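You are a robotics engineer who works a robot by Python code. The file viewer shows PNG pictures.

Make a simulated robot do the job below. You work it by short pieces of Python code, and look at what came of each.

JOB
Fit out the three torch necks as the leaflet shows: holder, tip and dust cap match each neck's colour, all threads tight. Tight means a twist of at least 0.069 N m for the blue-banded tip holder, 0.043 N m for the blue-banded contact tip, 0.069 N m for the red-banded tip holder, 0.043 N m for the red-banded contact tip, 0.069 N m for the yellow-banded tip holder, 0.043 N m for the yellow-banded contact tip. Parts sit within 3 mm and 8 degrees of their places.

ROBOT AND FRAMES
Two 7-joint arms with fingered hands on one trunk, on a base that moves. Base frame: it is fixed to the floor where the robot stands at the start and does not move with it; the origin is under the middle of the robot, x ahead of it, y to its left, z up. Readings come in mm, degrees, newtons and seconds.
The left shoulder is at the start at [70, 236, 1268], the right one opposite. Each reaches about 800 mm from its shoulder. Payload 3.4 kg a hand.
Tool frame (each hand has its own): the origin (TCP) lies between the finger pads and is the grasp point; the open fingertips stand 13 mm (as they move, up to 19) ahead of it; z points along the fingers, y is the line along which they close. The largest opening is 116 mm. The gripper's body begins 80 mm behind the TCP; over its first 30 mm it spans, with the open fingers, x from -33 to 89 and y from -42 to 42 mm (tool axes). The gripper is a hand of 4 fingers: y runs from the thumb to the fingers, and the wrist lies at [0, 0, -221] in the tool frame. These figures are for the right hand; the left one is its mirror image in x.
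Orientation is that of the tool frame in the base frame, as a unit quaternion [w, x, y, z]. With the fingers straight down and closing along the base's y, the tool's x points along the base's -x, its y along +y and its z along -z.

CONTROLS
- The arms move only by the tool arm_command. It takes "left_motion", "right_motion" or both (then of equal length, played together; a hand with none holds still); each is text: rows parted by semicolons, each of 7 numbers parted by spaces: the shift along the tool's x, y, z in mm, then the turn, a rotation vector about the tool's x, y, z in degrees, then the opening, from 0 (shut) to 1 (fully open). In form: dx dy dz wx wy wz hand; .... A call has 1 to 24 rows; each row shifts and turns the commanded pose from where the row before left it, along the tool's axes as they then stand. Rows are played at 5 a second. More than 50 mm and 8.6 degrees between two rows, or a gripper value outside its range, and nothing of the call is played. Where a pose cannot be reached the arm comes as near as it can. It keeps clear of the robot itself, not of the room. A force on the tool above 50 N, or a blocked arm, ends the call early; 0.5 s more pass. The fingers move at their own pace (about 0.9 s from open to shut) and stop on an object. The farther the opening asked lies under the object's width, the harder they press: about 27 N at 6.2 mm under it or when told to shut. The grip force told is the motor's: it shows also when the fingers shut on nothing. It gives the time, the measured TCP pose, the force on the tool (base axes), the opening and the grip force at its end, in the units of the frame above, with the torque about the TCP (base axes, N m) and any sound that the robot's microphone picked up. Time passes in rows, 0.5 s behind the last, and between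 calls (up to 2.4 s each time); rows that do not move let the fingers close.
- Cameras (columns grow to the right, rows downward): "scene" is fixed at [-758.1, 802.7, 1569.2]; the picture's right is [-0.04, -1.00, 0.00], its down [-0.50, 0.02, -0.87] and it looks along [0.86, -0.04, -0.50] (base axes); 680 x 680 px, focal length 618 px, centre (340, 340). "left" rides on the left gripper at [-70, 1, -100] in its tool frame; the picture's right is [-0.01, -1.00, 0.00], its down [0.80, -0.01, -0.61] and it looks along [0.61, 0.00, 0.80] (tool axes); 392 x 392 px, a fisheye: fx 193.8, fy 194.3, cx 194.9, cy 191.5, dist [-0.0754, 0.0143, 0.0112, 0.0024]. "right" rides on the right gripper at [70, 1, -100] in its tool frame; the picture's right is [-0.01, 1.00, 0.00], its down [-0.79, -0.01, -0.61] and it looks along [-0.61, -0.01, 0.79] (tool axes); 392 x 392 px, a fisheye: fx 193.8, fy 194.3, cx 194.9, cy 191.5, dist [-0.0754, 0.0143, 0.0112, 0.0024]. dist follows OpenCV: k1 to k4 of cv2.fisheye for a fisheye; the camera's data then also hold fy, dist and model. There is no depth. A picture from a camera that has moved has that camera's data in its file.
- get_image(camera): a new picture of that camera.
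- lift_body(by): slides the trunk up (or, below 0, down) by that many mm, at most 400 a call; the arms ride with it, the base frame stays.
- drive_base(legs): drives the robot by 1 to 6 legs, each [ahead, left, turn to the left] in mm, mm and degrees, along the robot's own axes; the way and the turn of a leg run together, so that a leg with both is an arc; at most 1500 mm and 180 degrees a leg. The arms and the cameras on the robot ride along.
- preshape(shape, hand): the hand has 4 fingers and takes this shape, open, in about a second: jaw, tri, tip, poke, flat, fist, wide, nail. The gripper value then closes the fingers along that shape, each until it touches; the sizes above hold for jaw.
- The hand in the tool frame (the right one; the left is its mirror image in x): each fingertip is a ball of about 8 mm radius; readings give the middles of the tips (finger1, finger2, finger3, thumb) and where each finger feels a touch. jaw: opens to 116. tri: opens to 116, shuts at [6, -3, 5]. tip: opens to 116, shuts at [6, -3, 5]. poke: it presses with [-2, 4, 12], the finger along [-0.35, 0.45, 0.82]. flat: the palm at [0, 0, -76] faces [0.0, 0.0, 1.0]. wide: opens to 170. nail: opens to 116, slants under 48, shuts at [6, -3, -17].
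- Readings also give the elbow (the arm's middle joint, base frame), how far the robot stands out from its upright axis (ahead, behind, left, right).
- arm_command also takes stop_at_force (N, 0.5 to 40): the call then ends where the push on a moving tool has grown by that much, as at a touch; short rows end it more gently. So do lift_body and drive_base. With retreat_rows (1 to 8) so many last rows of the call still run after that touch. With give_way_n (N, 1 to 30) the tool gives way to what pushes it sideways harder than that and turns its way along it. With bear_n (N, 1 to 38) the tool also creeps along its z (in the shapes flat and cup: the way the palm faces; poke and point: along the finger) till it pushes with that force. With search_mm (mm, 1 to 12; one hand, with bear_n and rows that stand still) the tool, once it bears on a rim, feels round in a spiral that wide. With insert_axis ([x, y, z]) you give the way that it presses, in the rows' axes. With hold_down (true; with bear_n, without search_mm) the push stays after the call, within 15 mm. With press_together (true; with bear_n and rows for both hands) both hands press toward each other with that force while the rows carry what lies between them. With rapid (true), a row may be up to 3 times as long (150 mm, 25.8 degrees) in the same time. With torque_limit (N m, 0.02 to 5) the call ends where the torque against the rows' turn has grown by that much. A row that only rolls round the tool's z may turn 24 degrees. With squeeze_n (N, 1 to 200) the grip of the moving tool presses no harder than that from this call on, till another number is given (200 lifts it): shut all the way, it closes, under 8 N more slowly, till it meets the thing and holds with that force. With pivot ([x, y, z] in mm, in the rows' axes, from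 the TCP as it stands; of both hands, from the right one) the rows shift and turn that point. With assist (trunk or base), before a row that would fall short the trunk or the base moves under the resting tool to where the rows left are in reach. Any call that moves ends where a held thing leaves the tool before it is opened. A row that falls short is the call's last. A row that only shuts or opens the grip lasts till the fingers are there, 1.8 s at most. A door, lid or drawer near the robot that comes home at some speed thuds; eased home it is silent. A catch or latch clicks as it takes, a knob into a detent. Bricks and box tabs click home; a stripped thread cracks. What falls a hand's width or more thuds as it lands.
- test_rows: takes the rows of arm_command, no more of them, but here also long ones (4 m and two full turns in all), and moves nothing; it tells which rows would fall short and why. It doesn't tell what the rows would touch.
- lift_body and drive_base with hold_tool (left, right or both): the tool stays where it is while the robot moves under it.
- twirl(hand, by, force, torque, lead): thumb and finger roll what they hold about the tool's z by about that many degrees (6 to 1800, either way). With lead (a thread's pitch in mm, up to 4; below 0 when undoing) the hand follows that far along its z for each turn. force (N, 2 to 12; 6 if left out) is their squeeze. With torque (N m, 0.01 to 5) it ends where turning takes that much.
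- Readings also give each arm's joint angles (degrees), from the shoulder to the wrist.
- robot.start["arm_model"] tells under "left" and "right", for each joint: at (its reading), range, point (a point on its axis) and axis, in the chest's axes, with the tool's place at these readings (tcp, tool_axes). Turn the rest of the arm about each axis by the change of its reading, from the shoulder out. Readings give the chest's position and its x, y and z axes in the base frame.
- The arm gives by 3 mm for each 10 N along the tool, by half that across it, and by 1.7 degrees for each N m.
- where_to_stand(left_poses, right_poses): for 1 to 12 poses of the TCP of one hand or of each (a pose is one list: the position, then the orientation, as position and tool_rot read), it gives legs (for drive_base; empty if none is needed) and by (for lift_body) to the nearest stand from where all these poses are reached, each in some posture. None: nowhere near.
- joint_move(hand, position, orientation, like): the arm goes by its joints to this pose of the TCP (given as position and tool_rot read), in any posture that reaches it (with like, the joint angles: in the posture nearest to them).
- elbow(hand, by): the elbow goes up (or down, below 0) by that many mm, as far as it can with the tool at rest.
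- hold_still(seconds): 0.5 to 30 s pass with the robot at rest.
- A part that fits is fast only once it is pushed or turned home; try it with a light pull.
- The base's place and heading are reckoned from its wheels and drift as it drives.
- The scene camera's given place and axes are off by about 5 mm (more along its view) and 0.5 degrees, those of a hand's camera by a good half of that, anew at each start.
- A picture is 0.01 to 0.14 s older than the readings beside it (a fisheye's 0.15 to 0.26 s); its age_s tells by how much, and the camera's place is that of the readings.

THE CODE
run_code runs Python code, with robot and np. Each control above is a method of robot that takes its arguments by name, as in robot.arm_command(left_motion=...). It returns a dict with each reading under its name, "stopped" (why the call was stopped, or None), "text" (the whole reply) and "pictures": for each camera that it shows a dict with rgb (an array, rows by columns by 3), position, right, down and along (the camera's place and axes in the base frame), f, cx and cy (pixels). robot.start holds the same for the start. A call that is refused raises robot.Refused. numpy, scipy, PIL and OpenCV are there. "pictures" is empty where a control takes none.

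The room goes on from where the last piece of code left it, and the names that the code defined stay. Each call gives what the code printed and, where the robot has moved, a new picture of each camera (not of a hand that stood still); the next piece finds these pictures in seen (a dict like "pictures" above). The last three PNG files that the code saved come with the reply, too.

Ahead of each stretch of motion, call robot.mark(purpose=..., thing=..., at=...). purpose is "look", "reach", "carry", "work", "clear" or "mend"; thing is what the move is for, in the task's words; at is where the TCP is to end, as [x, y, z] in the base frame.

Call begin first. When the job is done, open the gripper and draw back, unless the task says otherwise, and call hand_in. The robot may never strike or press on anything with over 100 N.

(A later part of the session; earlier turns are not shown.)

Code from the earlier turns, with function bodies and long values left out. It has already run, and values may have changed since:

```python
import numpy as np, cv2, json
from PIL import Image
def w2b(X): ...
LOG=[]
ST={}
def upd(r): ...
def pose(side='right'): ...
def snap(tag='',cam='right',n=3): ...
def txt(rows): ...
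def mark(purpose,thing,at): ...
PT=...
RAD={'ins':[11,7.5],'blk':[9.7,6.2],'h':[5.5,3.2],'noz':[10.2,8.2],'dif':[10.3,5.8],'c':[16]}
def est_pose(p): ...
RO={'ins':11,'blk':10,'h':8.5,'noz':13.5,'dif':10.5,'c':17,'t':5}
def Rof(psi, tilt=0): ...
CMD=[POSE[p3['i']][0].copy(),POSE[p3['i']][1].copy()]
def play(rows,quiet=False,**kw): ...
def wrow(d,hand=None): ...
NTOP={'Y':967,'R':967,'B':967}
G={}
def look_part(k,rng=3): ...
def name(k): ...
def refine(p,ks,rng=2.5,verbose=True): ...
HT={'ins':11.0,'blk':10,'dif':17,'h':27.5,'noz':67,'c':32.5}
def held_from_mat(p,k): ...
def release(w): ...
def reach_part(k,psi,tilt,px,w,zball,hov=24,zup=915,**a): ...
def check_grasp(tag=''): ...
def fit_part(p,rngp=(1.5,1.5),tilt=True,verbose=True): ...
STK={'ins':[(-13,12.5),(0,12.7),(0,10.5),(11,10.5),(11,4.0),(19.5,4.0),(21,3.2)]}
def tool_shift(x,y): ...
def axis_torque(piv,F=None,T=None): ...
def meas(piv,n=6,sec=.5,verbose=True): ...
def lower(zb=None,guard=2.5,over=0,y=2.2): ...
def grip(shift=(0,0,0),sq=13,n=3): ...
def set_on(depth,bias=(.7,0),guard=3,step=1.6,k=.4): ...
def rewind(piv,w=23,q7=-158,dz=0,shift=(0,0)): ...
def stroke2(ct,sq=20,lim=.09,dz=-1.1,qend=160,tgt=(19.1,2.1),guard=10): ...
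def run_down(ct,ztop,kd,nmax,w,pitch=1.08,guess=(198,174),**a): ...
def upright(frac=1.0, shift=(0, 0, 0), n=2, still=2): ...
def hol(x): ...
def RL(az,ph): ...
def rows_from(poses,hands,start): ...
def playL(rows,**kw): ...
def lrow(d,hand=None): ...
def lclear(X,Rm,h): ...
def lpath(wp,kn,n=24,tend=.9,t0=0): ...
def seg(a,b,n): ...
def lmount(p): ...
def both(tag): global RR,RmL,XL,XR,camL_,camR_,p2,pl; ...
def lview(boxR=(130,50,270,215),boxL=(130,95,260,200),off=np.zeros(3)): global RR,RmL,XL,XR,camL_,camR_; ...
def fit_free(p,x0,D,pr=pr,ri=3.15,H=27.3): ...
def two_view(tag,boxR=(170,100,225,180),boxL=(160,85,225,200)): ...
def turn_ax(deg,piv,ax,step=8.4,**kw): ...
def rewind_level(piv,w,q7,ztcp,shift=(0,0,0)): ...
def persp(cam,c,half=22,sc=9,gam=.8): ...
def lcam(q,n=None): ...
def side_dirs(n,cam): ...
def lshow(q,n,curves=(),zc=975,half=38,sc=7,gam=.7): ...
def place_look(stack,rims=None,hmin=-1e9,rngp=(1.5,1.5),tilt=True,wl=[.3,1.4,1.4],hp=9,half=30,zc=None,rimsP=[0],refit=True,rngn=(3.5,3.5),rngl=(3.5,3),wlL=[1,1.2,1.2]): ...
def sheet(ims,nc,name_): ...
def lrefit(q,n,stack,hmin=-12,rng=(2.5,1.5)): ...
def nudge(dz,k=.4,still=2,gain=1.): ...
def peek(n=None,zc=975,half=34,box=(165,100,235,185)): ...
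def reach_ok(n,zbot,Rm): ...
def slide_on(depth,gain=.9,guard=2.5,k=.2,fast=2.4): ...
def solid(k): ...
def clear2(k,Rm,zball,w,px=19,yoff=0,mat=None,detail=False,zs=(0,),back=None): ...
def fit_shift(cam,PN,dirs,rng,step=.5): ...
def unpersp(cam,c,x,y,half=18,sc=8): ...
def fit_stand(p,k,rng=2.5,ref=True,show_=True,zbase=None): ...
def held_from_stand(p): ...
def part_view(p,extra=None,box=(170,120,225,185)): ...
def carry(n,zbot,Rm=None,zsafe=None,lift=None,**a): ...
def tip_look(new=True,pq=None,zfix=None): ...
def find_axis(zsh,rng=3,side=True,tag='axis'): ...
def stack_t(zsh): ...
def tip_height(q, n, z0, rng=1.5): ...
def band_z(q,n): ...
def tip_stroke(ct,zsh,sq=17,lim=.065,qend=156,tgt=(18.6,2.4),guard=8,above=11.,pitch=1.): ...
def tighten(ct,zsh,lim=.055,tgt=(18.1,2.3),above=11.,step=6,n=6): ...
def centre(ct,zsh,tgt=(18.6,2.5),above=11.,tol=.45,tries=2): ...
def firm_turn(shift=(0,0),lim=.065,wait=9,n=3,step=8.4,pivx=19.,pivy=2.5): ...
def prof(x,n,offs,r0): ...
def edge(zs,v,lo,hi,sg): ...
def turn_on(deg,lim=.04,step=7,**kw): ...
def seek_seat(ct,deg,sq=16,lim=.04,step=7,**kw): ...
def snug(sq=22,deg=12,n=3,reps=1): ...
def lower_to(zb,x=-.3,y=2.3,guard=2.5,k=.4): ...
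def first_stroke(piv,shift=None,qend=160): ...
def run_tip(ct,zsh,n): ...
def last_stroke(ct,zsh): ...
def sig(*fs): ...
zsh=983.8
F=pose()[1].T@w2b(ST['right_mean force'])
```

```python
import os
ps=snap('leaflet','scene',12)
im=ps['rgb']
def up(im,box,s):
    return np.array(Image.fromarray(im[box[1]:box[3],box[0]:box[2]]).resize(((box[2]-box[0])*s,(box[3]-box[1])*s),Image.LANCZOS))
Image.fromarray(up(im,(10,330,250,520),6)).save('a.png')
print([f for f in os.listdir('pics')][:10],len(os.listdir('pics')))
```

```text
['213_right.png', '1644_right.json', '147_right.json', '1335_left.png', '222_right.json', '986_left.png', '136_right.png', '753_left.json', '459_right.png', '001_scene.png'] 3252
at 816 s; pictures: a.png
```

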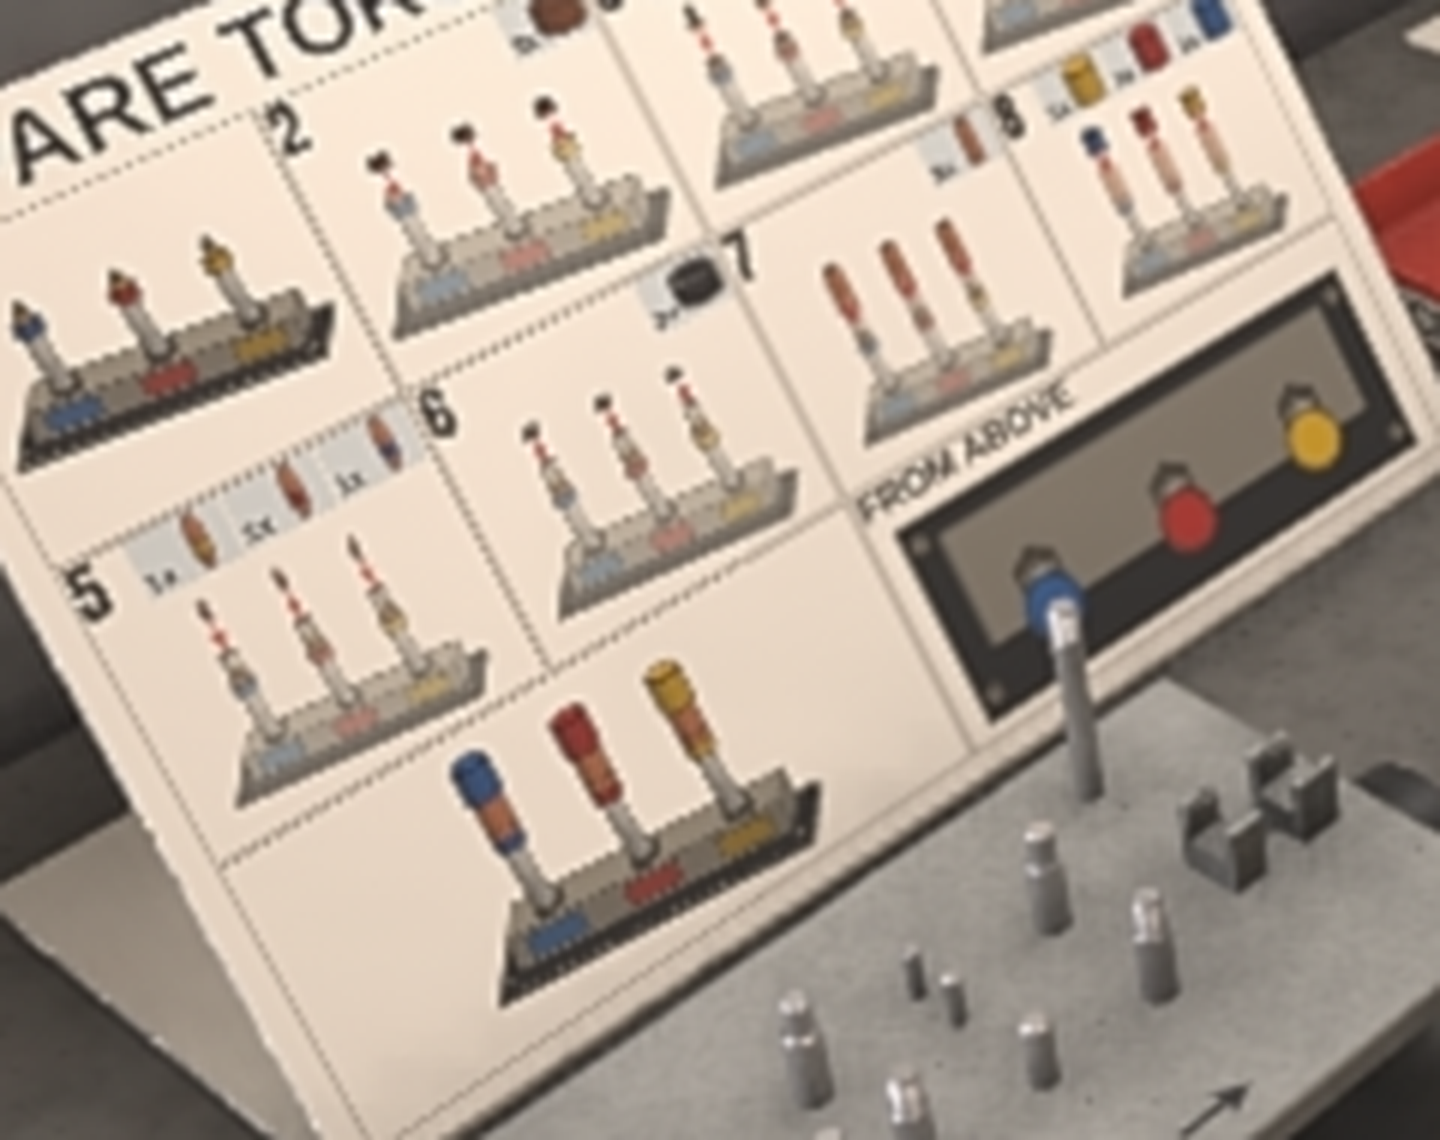

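```python
psis=list(range(200,451,10))
for k in ['blk1','blk2','blk3']:
    print(k,'  ',' '.join('%3d'%p_ for p_ in psis))
    for t in (0,8,15):
        print('t%2d    '%t,' '.join('%3.0f'%min(v for j,v in clear2(k,Rof(ps_,t),833.6,30,detail=True,zs=(0,15,30,60)).items() if j!='mat') for ps_ in psis))
for p in LOG:
    if p['tag'] in('grip ins1','grip ins2','at ins2'):
        X,Rm=est_pose(p);print(p['i'],p['tag'],X,Rm[:,2],X+Rm@[19,0,5],p['st'].get('right_touch'),p['st']['right_gripper_force'],p['st']['right_grip_width'])
print(RAD,HT,RO)
```

```text
blk1    200 210 220 230 240 250 260 270 280 290 300 310 320 330 340 350 360 370 380 390 400 410 420 430 440 450
t 0      38  35  30  26  22  19  16  14  14  15  14   7   0  -4  -5  -2   1   1  -0  -3  -5  -2   3  10  16  14
t 8      37  34  30  25  21  18  15  14  14  15  16   9   3  -1  -2   1   2   3   2  -1  -2  -0   5  12  16  14
t15      36  33  28  24  20  17  14  13  14  15  17  11   5   3   3   5   6   6   5   4   3   4   8  14  17  15
blk2    200 210 220 230 240 250 260 270 280 290 300 310 320 330 340 350 360 370 380 390 400 410 420 430 440 450
t 0      -0  -3  -5  -2   3  10  16  14  14  15  17  20  24  28  32  36  39  40  38  35  30  26  22  19  16  14
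t 8       2  -1  -2  -0   5  12  16  14  14  14  16  19  23  27  32  36  39  40  37  34  30  25  21  18  15  14
t15       5   4   3   4   8  14  17  15  13  14  15  18  22  26  31  34  38  40  36  33  28  24  20  17  14  13
blk3    200 210 220 230 240 250 260 270 280 290 300 310 320 330 340 350 360 370 380 390 400 410 420 430 440 450
t 0       8   2  -4  -8  -4   4   7   6   7  11  18  25  32  35  32  30  29  29  31  35  33  25  18  12   7   6
t 8      10   7   2  -3  -3   2  10   6   5   7  12  19  26  28  22  20  20  20  22  27  27  19  13   8   5   6
t15      11   9   6   3   0   2   8   8   4   4   7  13  19  23  15  11  10  11  15  22  20  14   8   4   4   7
24 grip ins1 [ 823.3 -273.4  843.5] [-0.   0.2 -1. ] [ 823.8 -291.   834.7] [[21.9, 18.7, 13.1], None, None, [19.2, -8.1, 5.4]] 0.1 11.1
25 grip ins1 [ 825.5 -274.3  842.8] [-0.   0.2 -1. ] [ 826.1 -291.8  834. ] [[19.7, 13.4, 5.0], None, None, [18.4, -8.7, 3.6]] 5.9 10.1
30 at ins2 [ 824.5 -364.3  842.3] [ 0.1 -0.1 -1. ] [ 839.7 -376.6  840.8] None 0.0 29.5
31 grip ins2 [ 824.1 -364.5  842.5] [ 0.1 -0.1 -1. ] [ 839.3 -376.8  840.9] [None, [-21.6, 10.9, 3.2], [-19.6, -9.8, 4.5], None] 12.5 3.8
{'ins': [10.5, 7.45], 'blk': [9.8, 6.3], 'h': [5.35, 3.15], 'noz': [10.2, 8.2], 'dif': [9.4, 5.95], 'c': [16], 't': [2.7]} {'ins': 11.0, 'blk': 10, 'dif': 17, 'h': 27.3, 'noz': 67, 'c': 32.5, 't': 24.2} {'ins': 11, 'blk': 10, 'h': 8.5, 'noz': 13.5, 'dif': 10.5, 'c': 17, 't': 4.6}
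at 816 s; pictures: none, as the robot has not moved
```

```python
p=reach_part('blk2',362,0,19,31,833.6,hov=24,zup=925,first=3)
```

```text
rows 15 clear 26.7 ('Y', 3)
t 820.4 tcp [ 692.2 -232.5  862.3] psi 2.5 lean -0.1 off cmd [ 5.4 -0.7 -0.3] [0.1, -0.05, 0.48] F [0.2 0.2 0.3] T [0.025, 0.033, -0.01] w 31.6 gf 0.1 stop None
  tips [[19.3, 22.9, 4.5], [-19.5, 22.8, 5.3], [-18.9, -22.7, 4.7], [17.8, -22.8, 4.1]] q [50.9, 96.4, -89.3, 116.6, -105.2, 54.2, -67.8] elbow [ 461. -310. 1269.]
  > right_mean force: [-0.3, 0.16, -0.36]
blk2 seen [ 706.9 -231.5  834.2] vs map [ 1.2 -0.3] radii [9.7 6.3] score 4.3 pinch [ 711.2 -231.5  858.3]
at 820 s; pictures: scene, right, a.png
```

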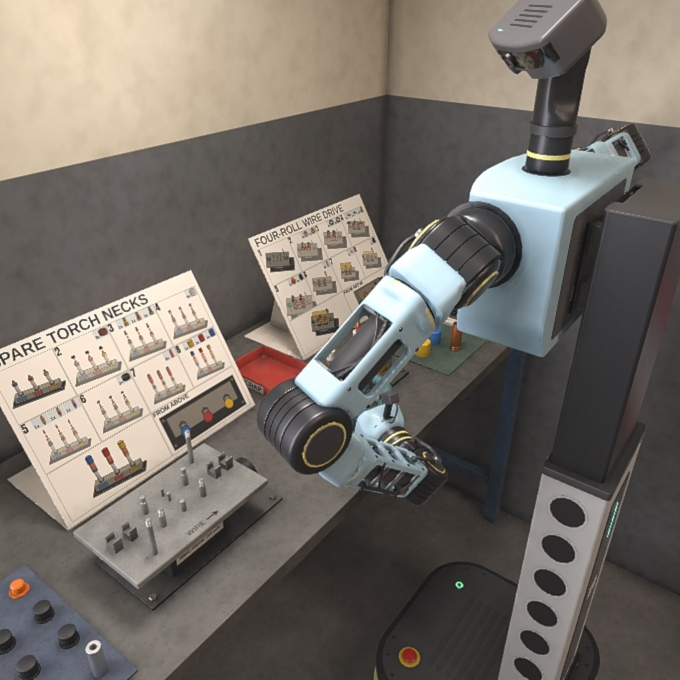

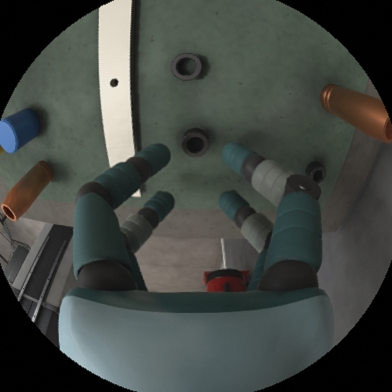

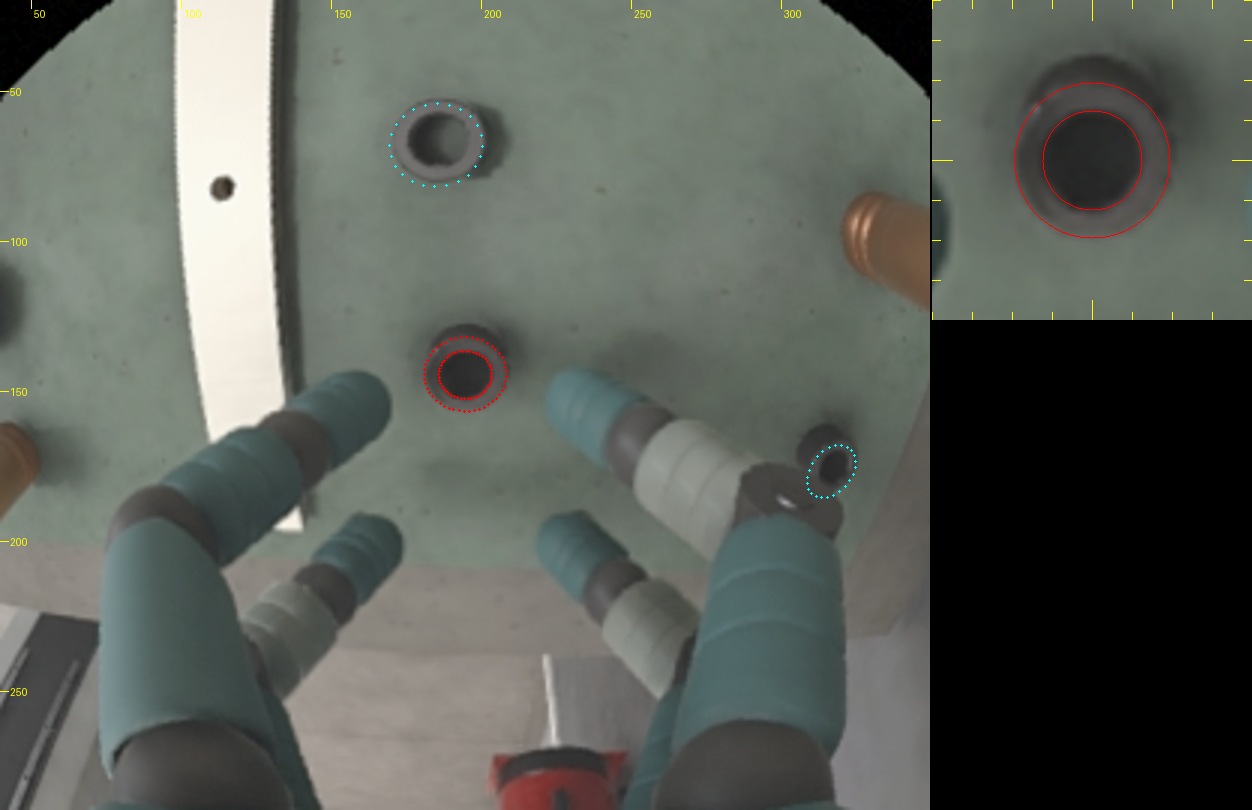

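```python
upd(robot.hold_still(seconds=.5));print(pose()[0]-CMD[0],ST['right_joint angles'],ST['chest position'],ST['right_elbow'])
print(robot.test_rows(right_motion=txt([wrow([0,0,-12]),wrow([0,0,-12])]))['text'][:600])
print([ (j['range']) for j in robot.start['arm_model']['right']['joints']] if 'joints' in robot.start['arm_model']['right'] else robot.start['arm_model']['right'].keys())
p=look_part('blk2')
```

```text
[ 5.7 -0.6 -0.3] [51.0, 96.4, -89.2, 116.6, -105.2, 54.2, -67.8] [94.7, 432.8, 1266.6] [532.4, 158.6, 1269.0]
every row is in reach
right fingertips at the last pose, as now bent (base frame): [[648.0, 387.0, 836.0], [625.0, 357.0, 835.0], [588.0, 385.0, 835.0], [611.0, 414.0, 836.0]]
dict_keys(['at', 'range', 'point', 'axis', 'slides', 'tcp', 'tool_axes'])
blk2 seen [ 706.1 -232.4  834.2] vs map [ 0.4 -1.2] radii [9.7 6.2] score 4.2 pinch [ 711.5 -231.4  858.3]
at 821 s; pictures: scene, a.png
```

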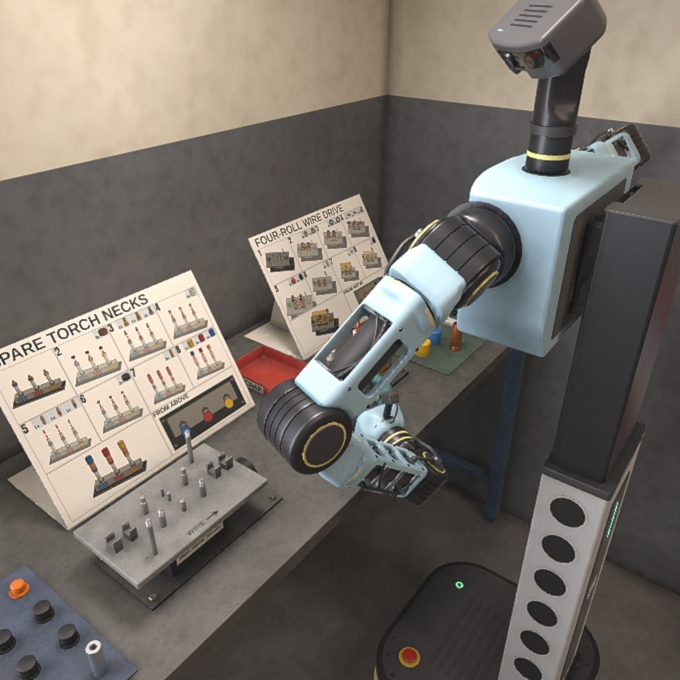

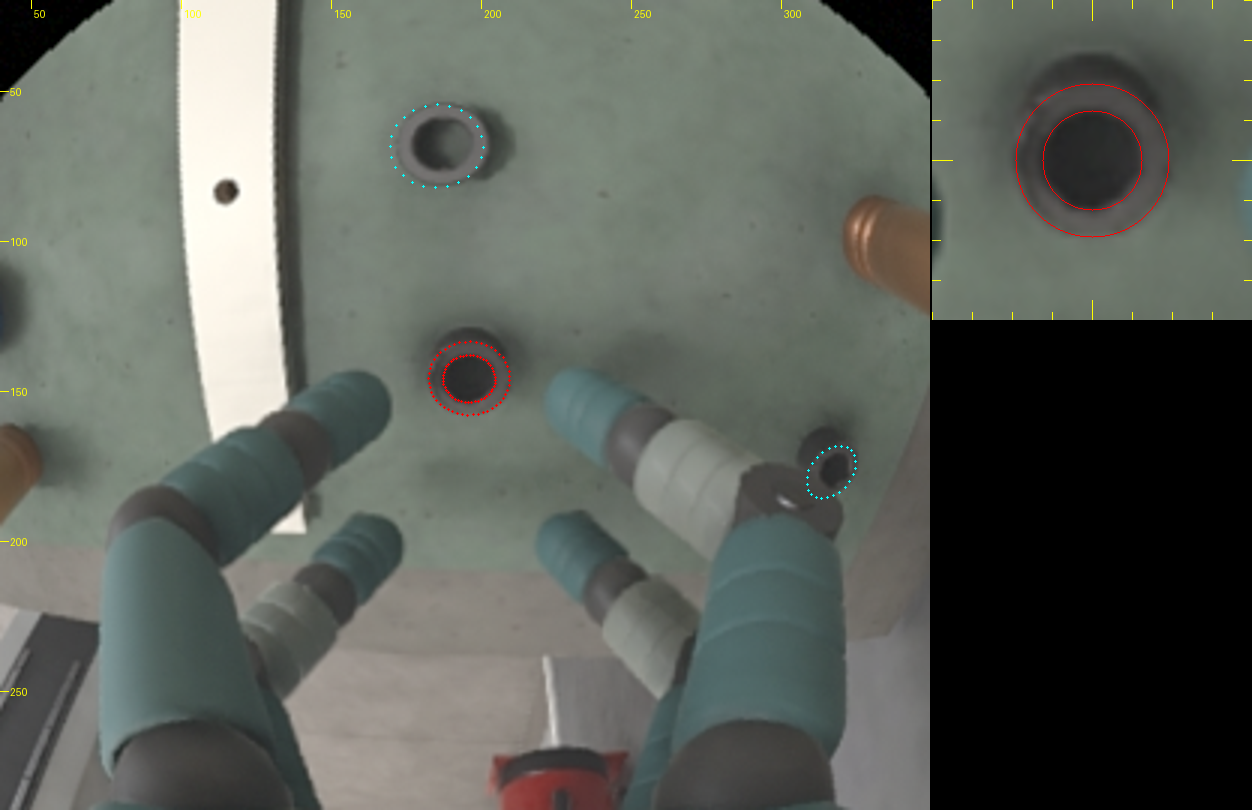

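```python
import re,ast
def true_cmd(side='right'):
    out=[]
    for d in ([0,0,0],[.33,.33,.33],[.67,.67,.67]):
        t=robot.test_rows(**{side+'_motion':txt([wrow(d)])})['text']
        tips=np.array(ast.literal_eval(re.search(r'\[\[.*\]\]',t).group(0)))
        out.append(w2b(tips.mean(0))-CMD[1]@np.mean(ST[side+'_fingertips'],0)-d)
    return np.mean(out,0)
print(true_cmd(),CMD[0],pose()[0],est_pose(G['p'])[0])
```

```text
[ 691.1 -231.5  864.1] [ 686.7 -231.8  862.6] [ 692.4 -232.5  862.3] [ 692.5 -232.3  863.3]
at 821 s; pictures: scene
```

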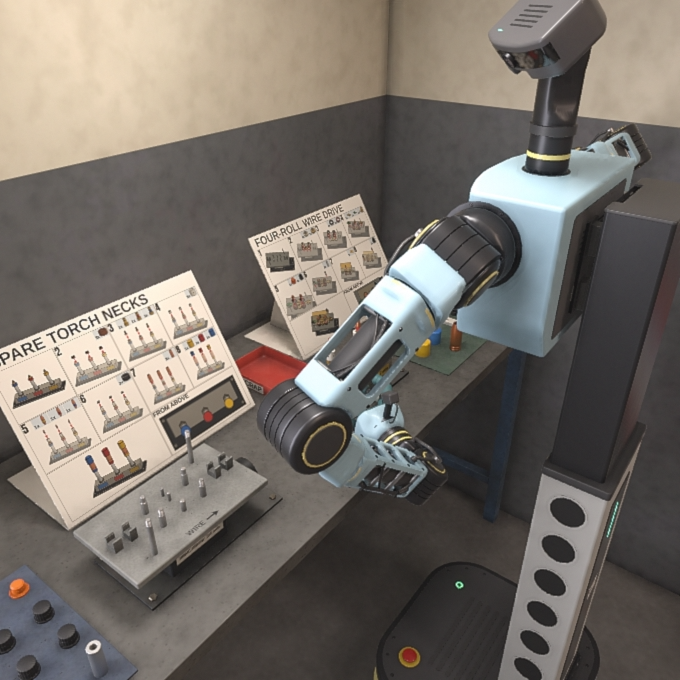

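```python
CMD[0]=true_cmd();CMD[1]=est_pose(G['p'])[1].copy()
refine(G['p'],['blk2','blk1'])
lower(833.8,y=1.5);check_grasp()
```

```text
blk2 [ 706.1 -232.4  834.2] [ 0.4 -1.2  0. ] [9.68, 6.22] 4.2
blk1 [ 762.8 -224.7  834.2] [ 0.5 -1.1  0. ] [9.96, 6.47] 4.6
resid {'blk2': [-0.07, -0.04], 'blk1': [-0.02, 0.08]} pose shift [-0.4  1.  -0.1] mount [ 70.    0.5 -97.8]
lag [ 1.   0.2 -0.9]
move [ -5.    0.7 -24.7]
t 822.6 tcp [ 686.1 -230.7  839.8] psi 2.5 lean -0.1 off cmd [-0.6 -0.   1. ] [0.03, 0.03, -0.03] F [ 0.1 -0.3 -0.4] T [0.023, 0.019, 0.01] w 31.6 gf 0.0 stop None
  tips [[19.3, 22.9, 4.5], [-19.5, 22.8, 5.3], [-18.9, -22.7, 4.7], [17.8, -22.8, 4.1]] q [48.7, 94.1, -91.1, 114.6, -107.8, 50.7, -66.0] elbow [ 468. -309. 1261.]
  > right_mean force: [0.0, 0.19, 0.2]
part top [ 705.4 -231.4  834.2] [9.7 6.3] 4.3 pinch [ 704.7 -228.7  835.3] d [ 0.7 -2.6 -1.1] in tool [19.5  2.6  6.1]
at 823 s; pictures: scene, right, a.png
```

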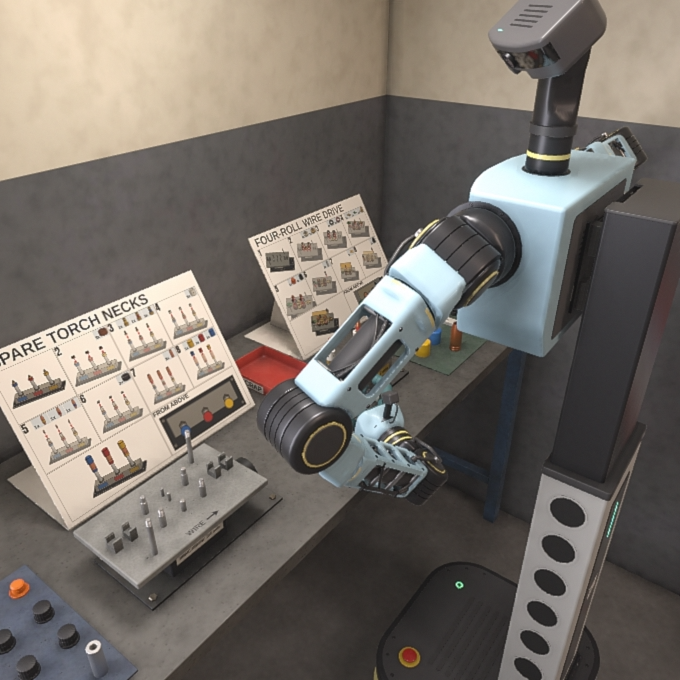

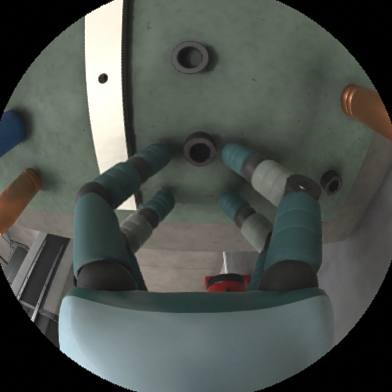

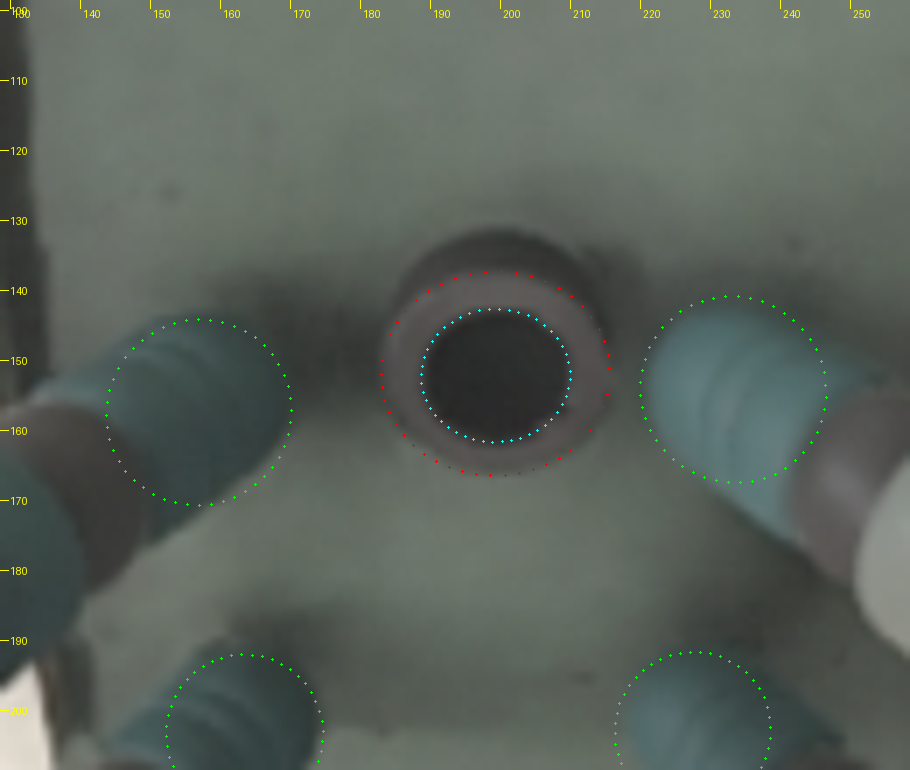

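```python
p=grip(tool_shift(.6,.8)+[0,0,-1.2],sq=9,n=4)
X,Rm=est_pose(p);G['above']=PT['blk2'][2]-(X+Rm@[19,0,5])[2];print(G['above']);held_from_mat(p,'blk2')
```

```text
t 825.0 tcp [ 687.1 -231.   838.1] psi 2.5 lean -0.1 off cmd [-0.2  0.4  0.5] [0.03, 0.03, -0.03] F [-0.2  0.2  0.8] T [0.031, 0.025, 0.0] w 11.2 gf 9.0 stop None
  tips [[19.6, 15.0, 3.7], [-19.1, 6.3, 3.3], [-18.8, -5.4, 4.1], [18.5, -14.7, 4.2]] q [48.7, 93.7, -91.1, 114.0, -107.7, 50.6, -66.2] elbow [ 467. -310. 1259.]
  > right_mean force: [0.28, 0.05, -0.02]
  > right_touch: [[18.5, 9.6, 4.1], -, -, [19.3, -8.8, 3.4]]
0.7032925307875075
held top [17.6 -0.   4.3] bottom [17.6 -0.  14.3] [6.6] 3.9
at 825 s; pictures: scene, right, a.png
```

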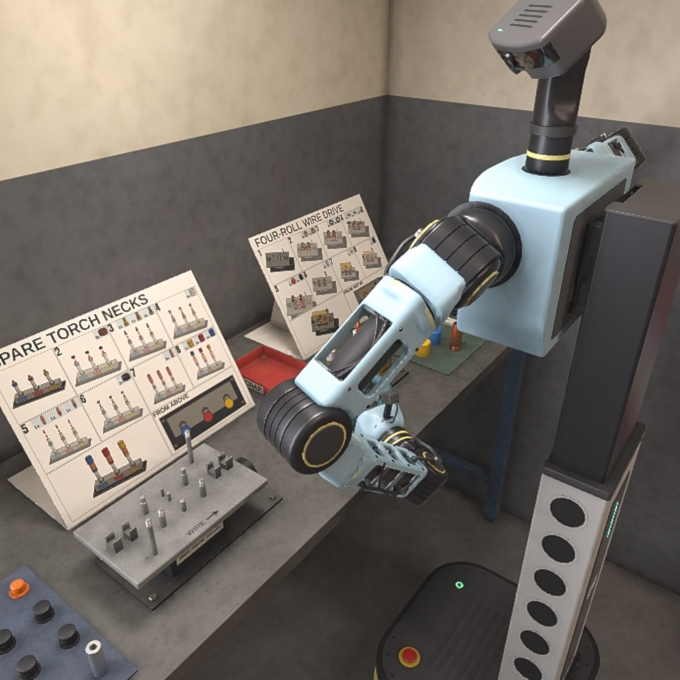

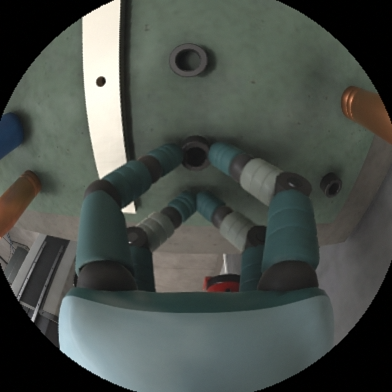

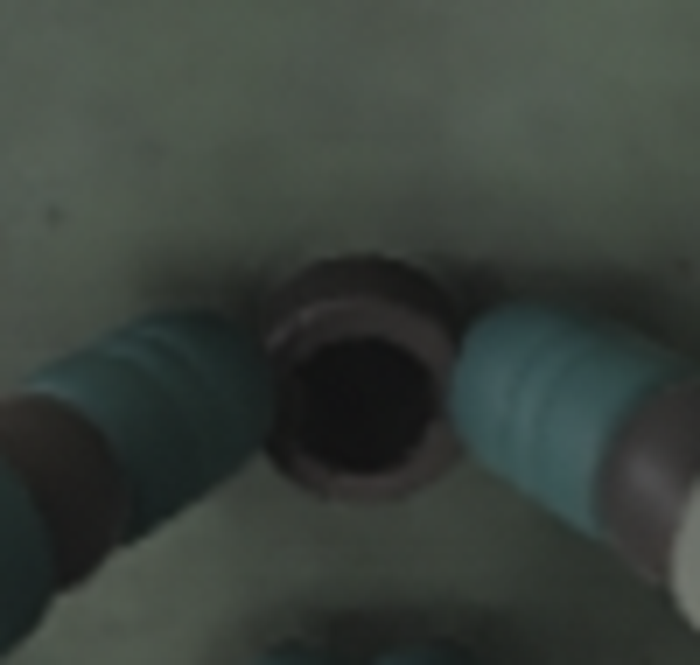

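```python
mark('carry',name('blk2'),[730,326,1000])
play([wrow([0,0,2]),wrow([0,0,4]),wrow([0,0,6])]);p=snap('lift blk2');G['p']=p
G['top']=np.array([18.4,0.2,4.3]);G['bot']=G['top']+G['dn']*10
fit_part(p,tilt=False);sheet(part_view(p),2,'a.png')
```

```text
t 826.1 tcp [ 685.4 -231.2  850.7] psi 2.5 lean -0.2 off cmd [-1.9  0.2  1.1] [-0.02, -0.08, -0.03] F [-0.6  0.4 -0.3] T [-0.014, 0.001, -0.02] w 11.2 gf 9.0 stop None
  tips [[19.6, 15.0, 3.7], [-19.1, 6.3, 3.3], [-18.8, -5.4, 4.1], [18.5, -14.7, 4.2]] q [49.2, 95.5, -90.1, 115.9, -106.8, 52.0, -66.7] elbow [ 463. -308. 1268.]
  > right_touch: [[18.5, 8.7, 4.3], -, -, [19.5, -10.3, 3.8]]
in hand: top [17.93, 0.2, 4.3] bot [17.91, 0.21, 14.3] tilt in tool [-0.1  0.1] tilt in world [ 0. -0.] 3.5
at 826 s; pictures: scene, right, a.png
```

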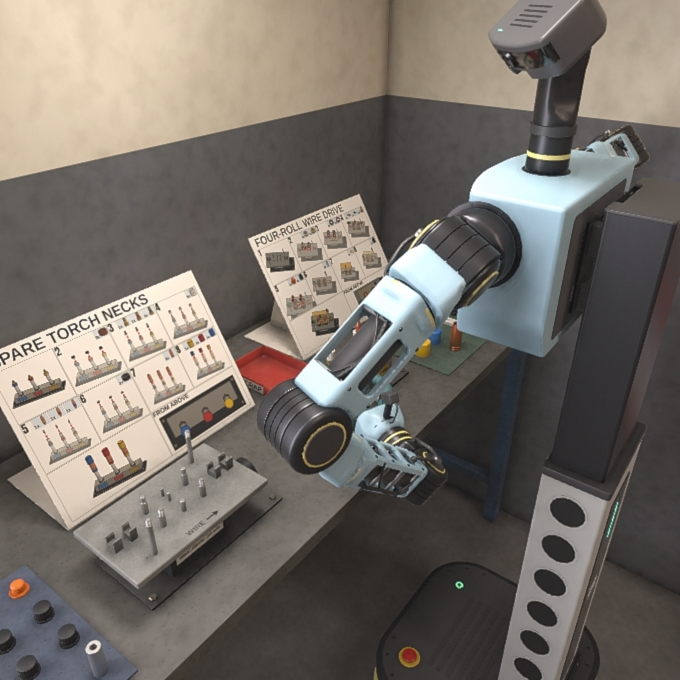

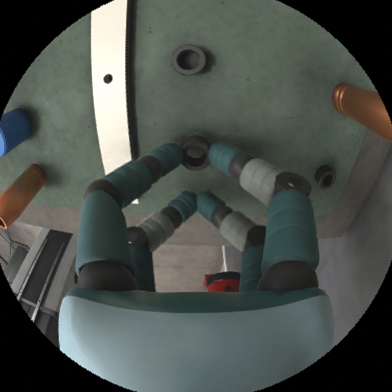

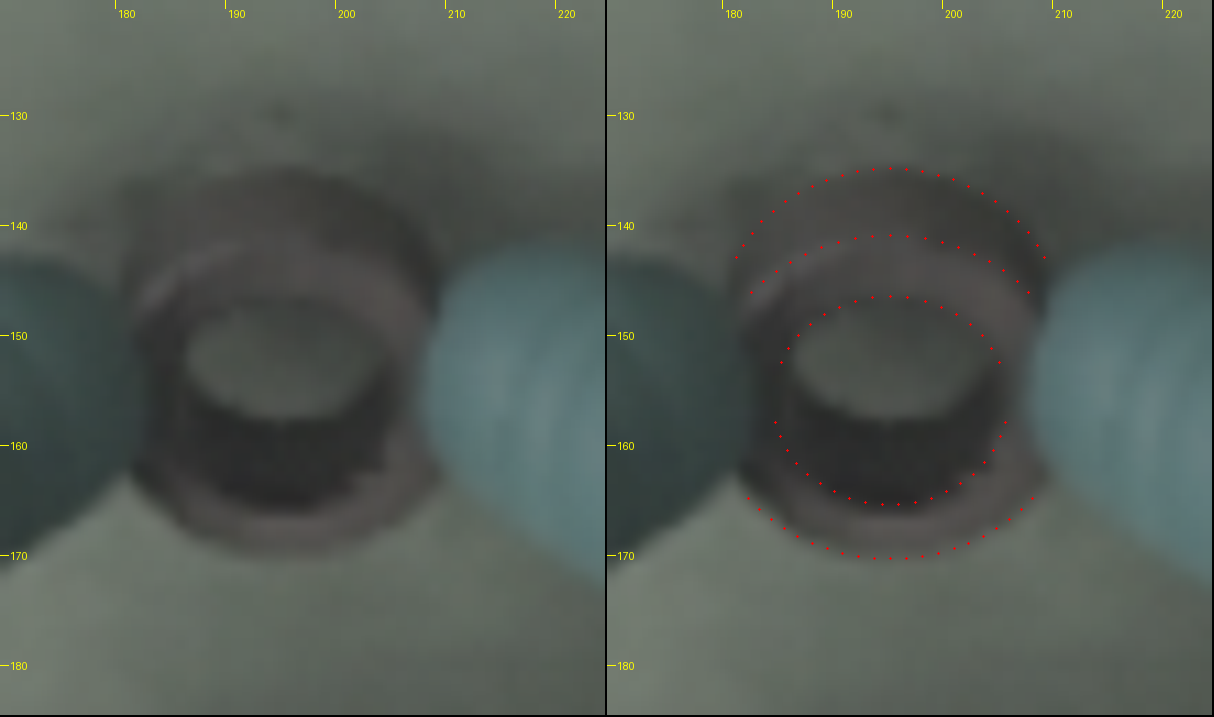

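```python
STK['t']=stack_t(983.8)
Rm=Rof(365,0);print(reach_ok('B',1014,Rm))
carry('B',1014,Rm=Rm,lift=935,zsafe=1032)
place_look(STK['t'],rims=[2,6,12,14],tilt=False,rngp=(1,1),zc=1005)
```

```text
every row is in reach
rows 19 clear 2.5 ('B', 18)
t 831.3 tcp [ 730.6  324.5 1028.6] psi 4.8 lean 0.1 off cmd [-0.8 -0.3  0.3] [-0.21, 0.09, -0.22] F [0.2 0.2 0.1] T [0.014, -0.001, 0.01] w 11.1 gf 9.0 stop None
  tips [[19.6, 15.0, 3.7], [-19.1, 6.3, 3.3], [-18.8, -5.4, 4.1], [18.5, -14.7, 4.2]] q [78.9, -5.8, -84.1, 91.0, -101.2, 97.2, 0.4] elbow [ 728.   23. 1220.]
  > right_mean force: [-0.11, 0.19, -0.06]
  > right_touch: [[17.9, 8.6, 4.2], -, -, [18.9, -10.4, 4.6]]
left refit 0.3 0.05 -0.3
in hand: top [18.41, 0.12, 4.3] bot [18.4, 0.13, 14.3] tilt in tool [-0.1  0.1] tilt in world [-0.1 -0.3] 4.7
right: neck vs map [ 0.9 -0.4] 4.8 err x 1.85 (corr 2.14) y 1.62 | left: err -0.76 (right says -0.57) dz -1.06 score 4.0 | bottom z 1013.5 | joint err [ 2.  -1.5] tool 1.88 1.69
at 831 s; pictures: scene, right, a.png
```

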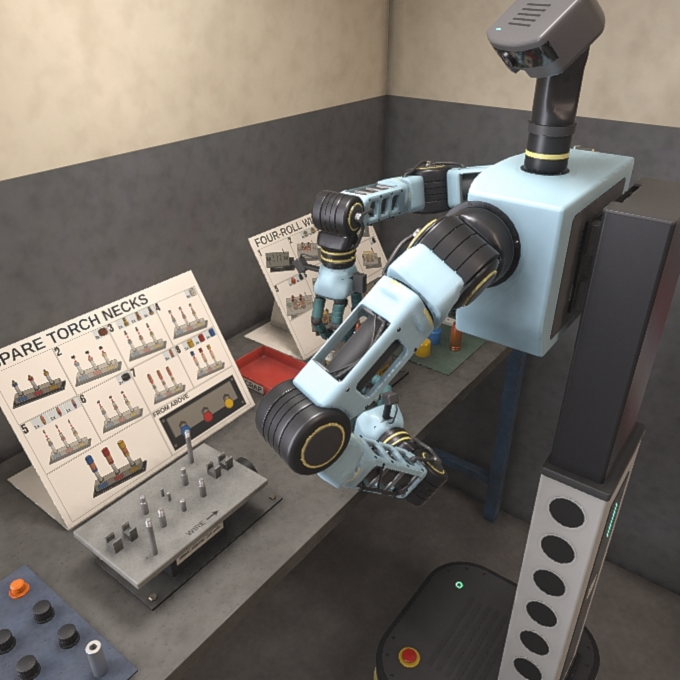

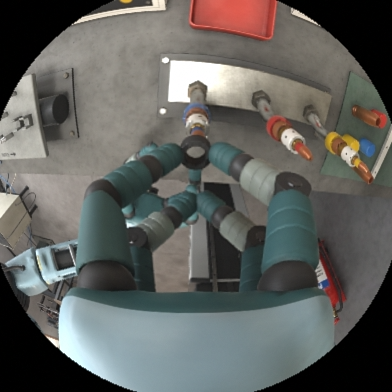

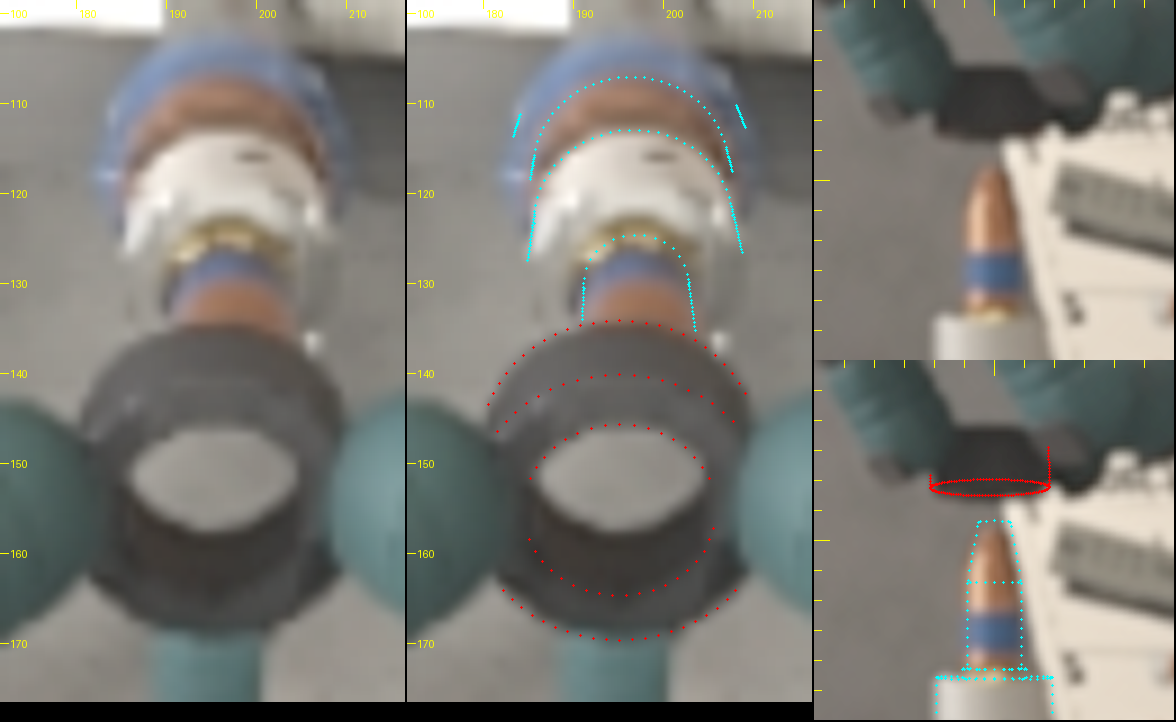

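```python
nudge(12);print(ST['stopped'])
place_look(STK['t'],rims=[2,6,12,14],tilt=False,rngp=(.5,.5),zc=1000)
```

```text
lag [-1.5  1.1  0.5]
None
left refit 0.27 0.02 -0.38
in hand: top [18.32, 0.09, 4.3] bot [18.31, 0.1, 14.3] tilt in tool [-0.1  0.1] tilt in world [-0.1 -0.3] 4.5
right: neck vs map [0.4 0.2] 4.9 err x -0.68 (corr -0.39) y -0.36 | left: err -0.30 (right says -0.00) dz -1.06 score 3.6 | bottom z 1002.3 | joint err [-0.8  0.2] tool -0.73 -0.26
at 833 s; pictures: scene, right, a.png
```

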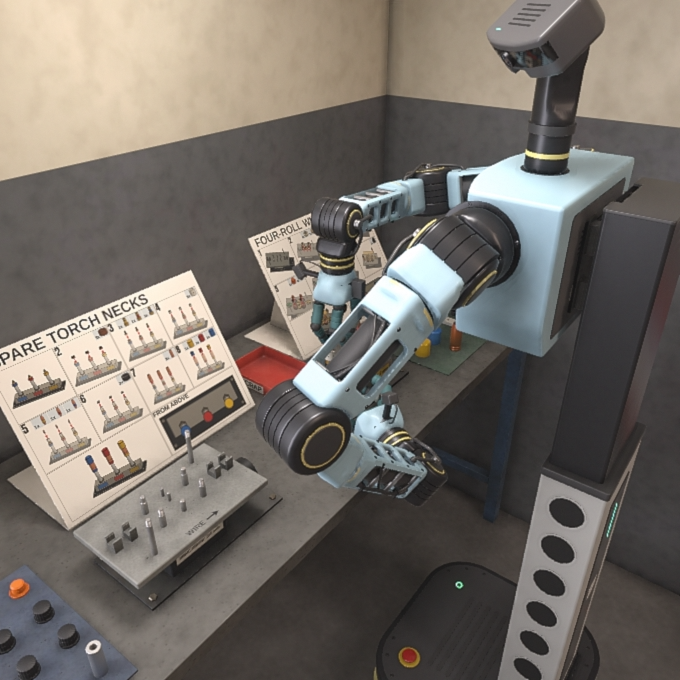

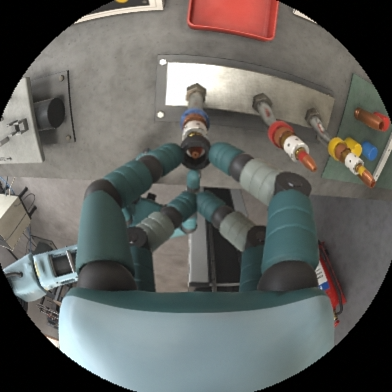

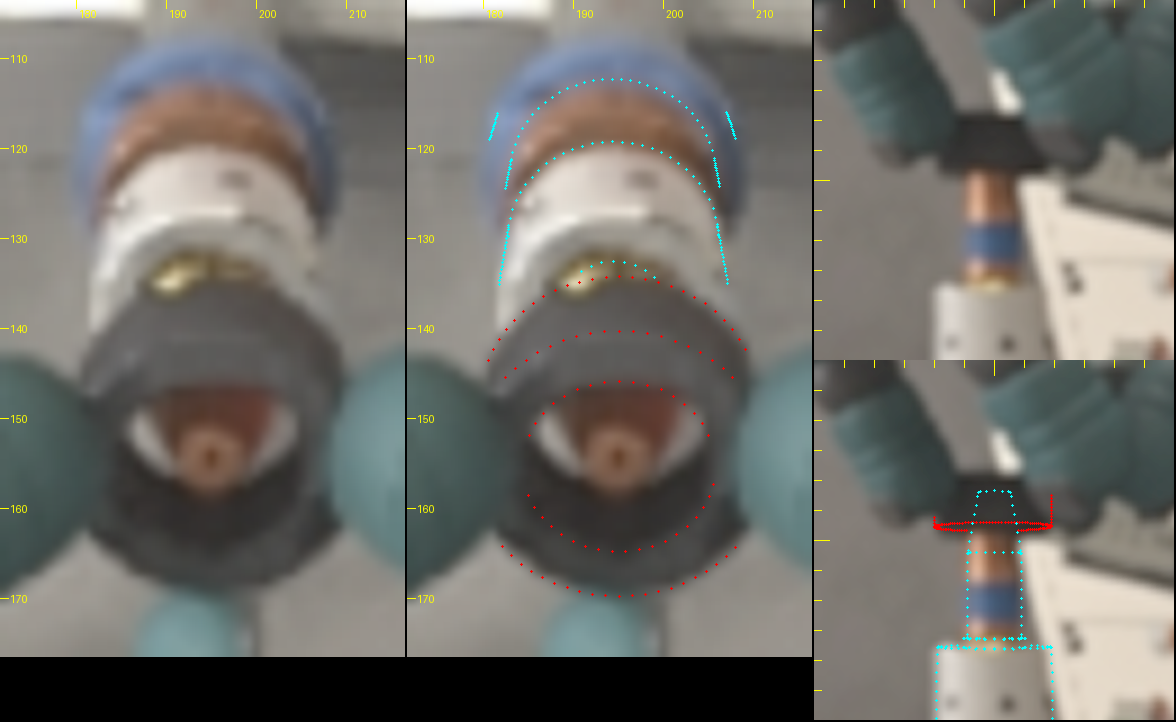

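```python
r=slide_on(21,guard=2.5);peek(zc=990)
```

```text
lag [0.2 0.3 1.1]
  (cmd was [731.4 324.9 996.5] )
t 835.8 tcp [731.2 324.5 997.4] psi 4.8 lean 0.0 off cmd [0. 0. 0.] [-0.26, -0.02, -0.22] F [-0.8 -0.3  1.2] T [0.013, -0.015, 0.0] w 11.2 gf 8.9 stop stopped in row 12 (right hand): the force on the tool changed by as much as was asked; the commanded pose now lies on the row's line, as far along as the tool got
  tips [[19.6, 15.0, 3.7], [-19.1, 6.3, 3.3], [-18.8, -5.4, 4.1], [18.5, -14.7, 4.2]] q [76.5, -5.4, -87.4, 90.1, -103.6, 94.0, -0.5] elbow [ 726.   20. 1207.]
  > right_touch: [[17.8, 8.9, 4.5], -, -, [19.4, -10.4, 4.3]]
  > stopped in row 12 (right hand): the force on the tool changed by as much as was asked; the commanded pose now lies on the row's line, as far along as the tool got
bottom [749.4 325.9 983.1]
at 836 s; pictures: scene, right, a.png
```

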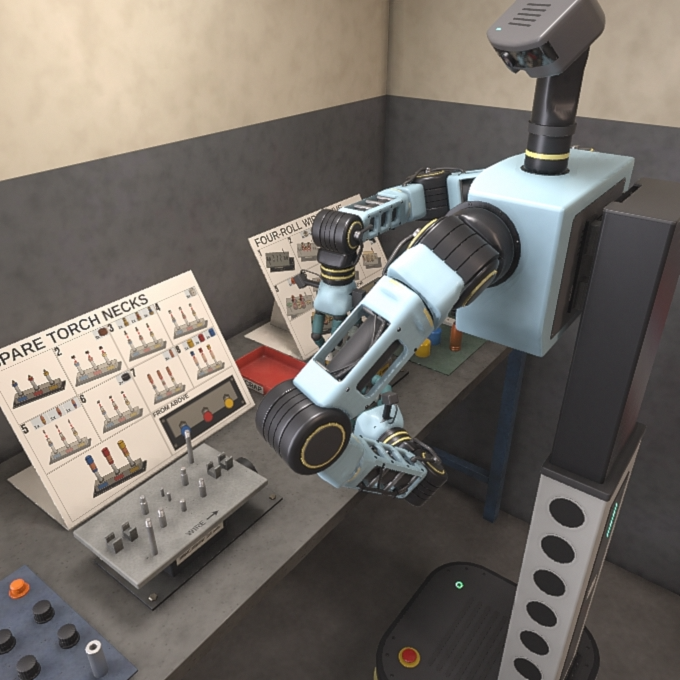

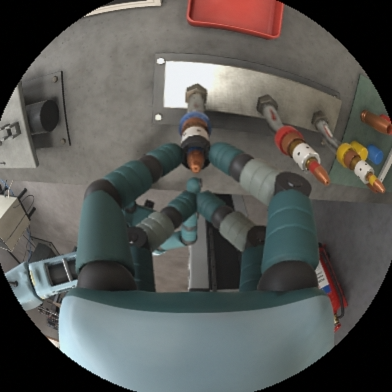

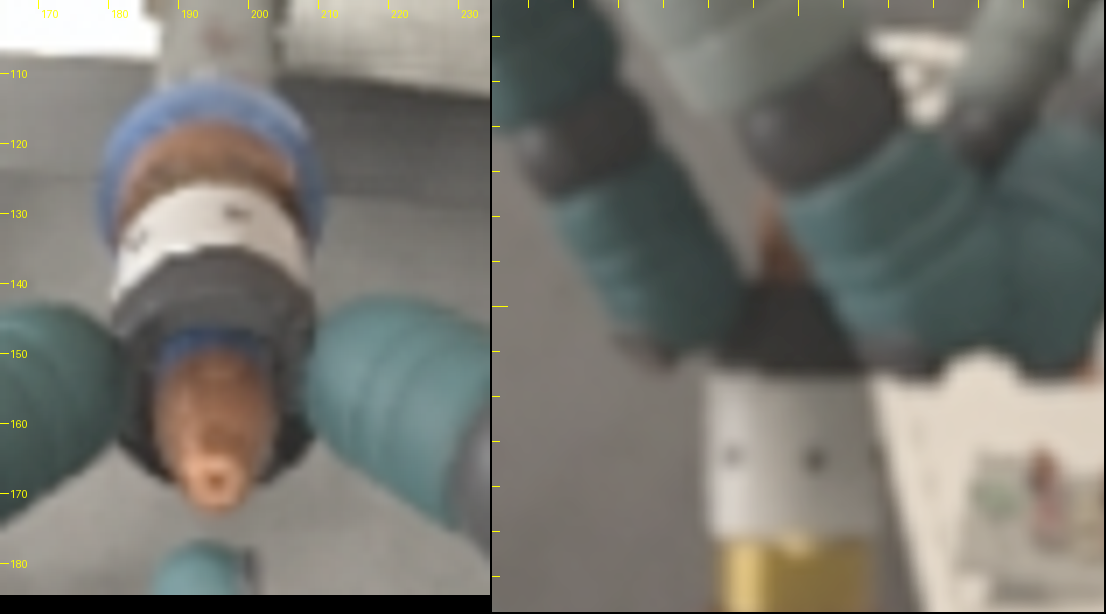

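```python
release(30);p,q=peek(zc=990)
for k in ['blk1','blk3']:
    print(k,'  ',' '.join('%3d'%p_ for p_ in psis))
    for t in (0,):
        print('t%2d    '%t,' '.join('%3.0f'%min(v for j,v in clear2(k,Rof(ps_,t),833.6,30,detail=True,zs=(0,15,30,60)).items() if j!='mat') for ps_ in psis))
print(true_cmd(),CMD[0])
```

```text
blk1    200 210 220 230 240 250 260 270 280 290 300 310 320 330 340 350 360 370 380 390 400 410 420 430 440 450
t 0      58  63  70  68  62  57  54  53  55  58  64  71  67  62  57  54  54  52  45  41  40  42  47  54  59  58
blk3    200 210 220 230 240 250 260 270 280 290 300 310 320 330 340 350 360 370 380 390 400 410 420 430 440 450
t 0       8   2  -4  -8  -4   4   7   6   7  11  18  25  32  35  32  30  29  29  31  35  33  25  18  12   7   6
[730.7 324.  997.8] [731.2 324.5 997.4]
at 837 s; pictures: scene, right, a.png
```

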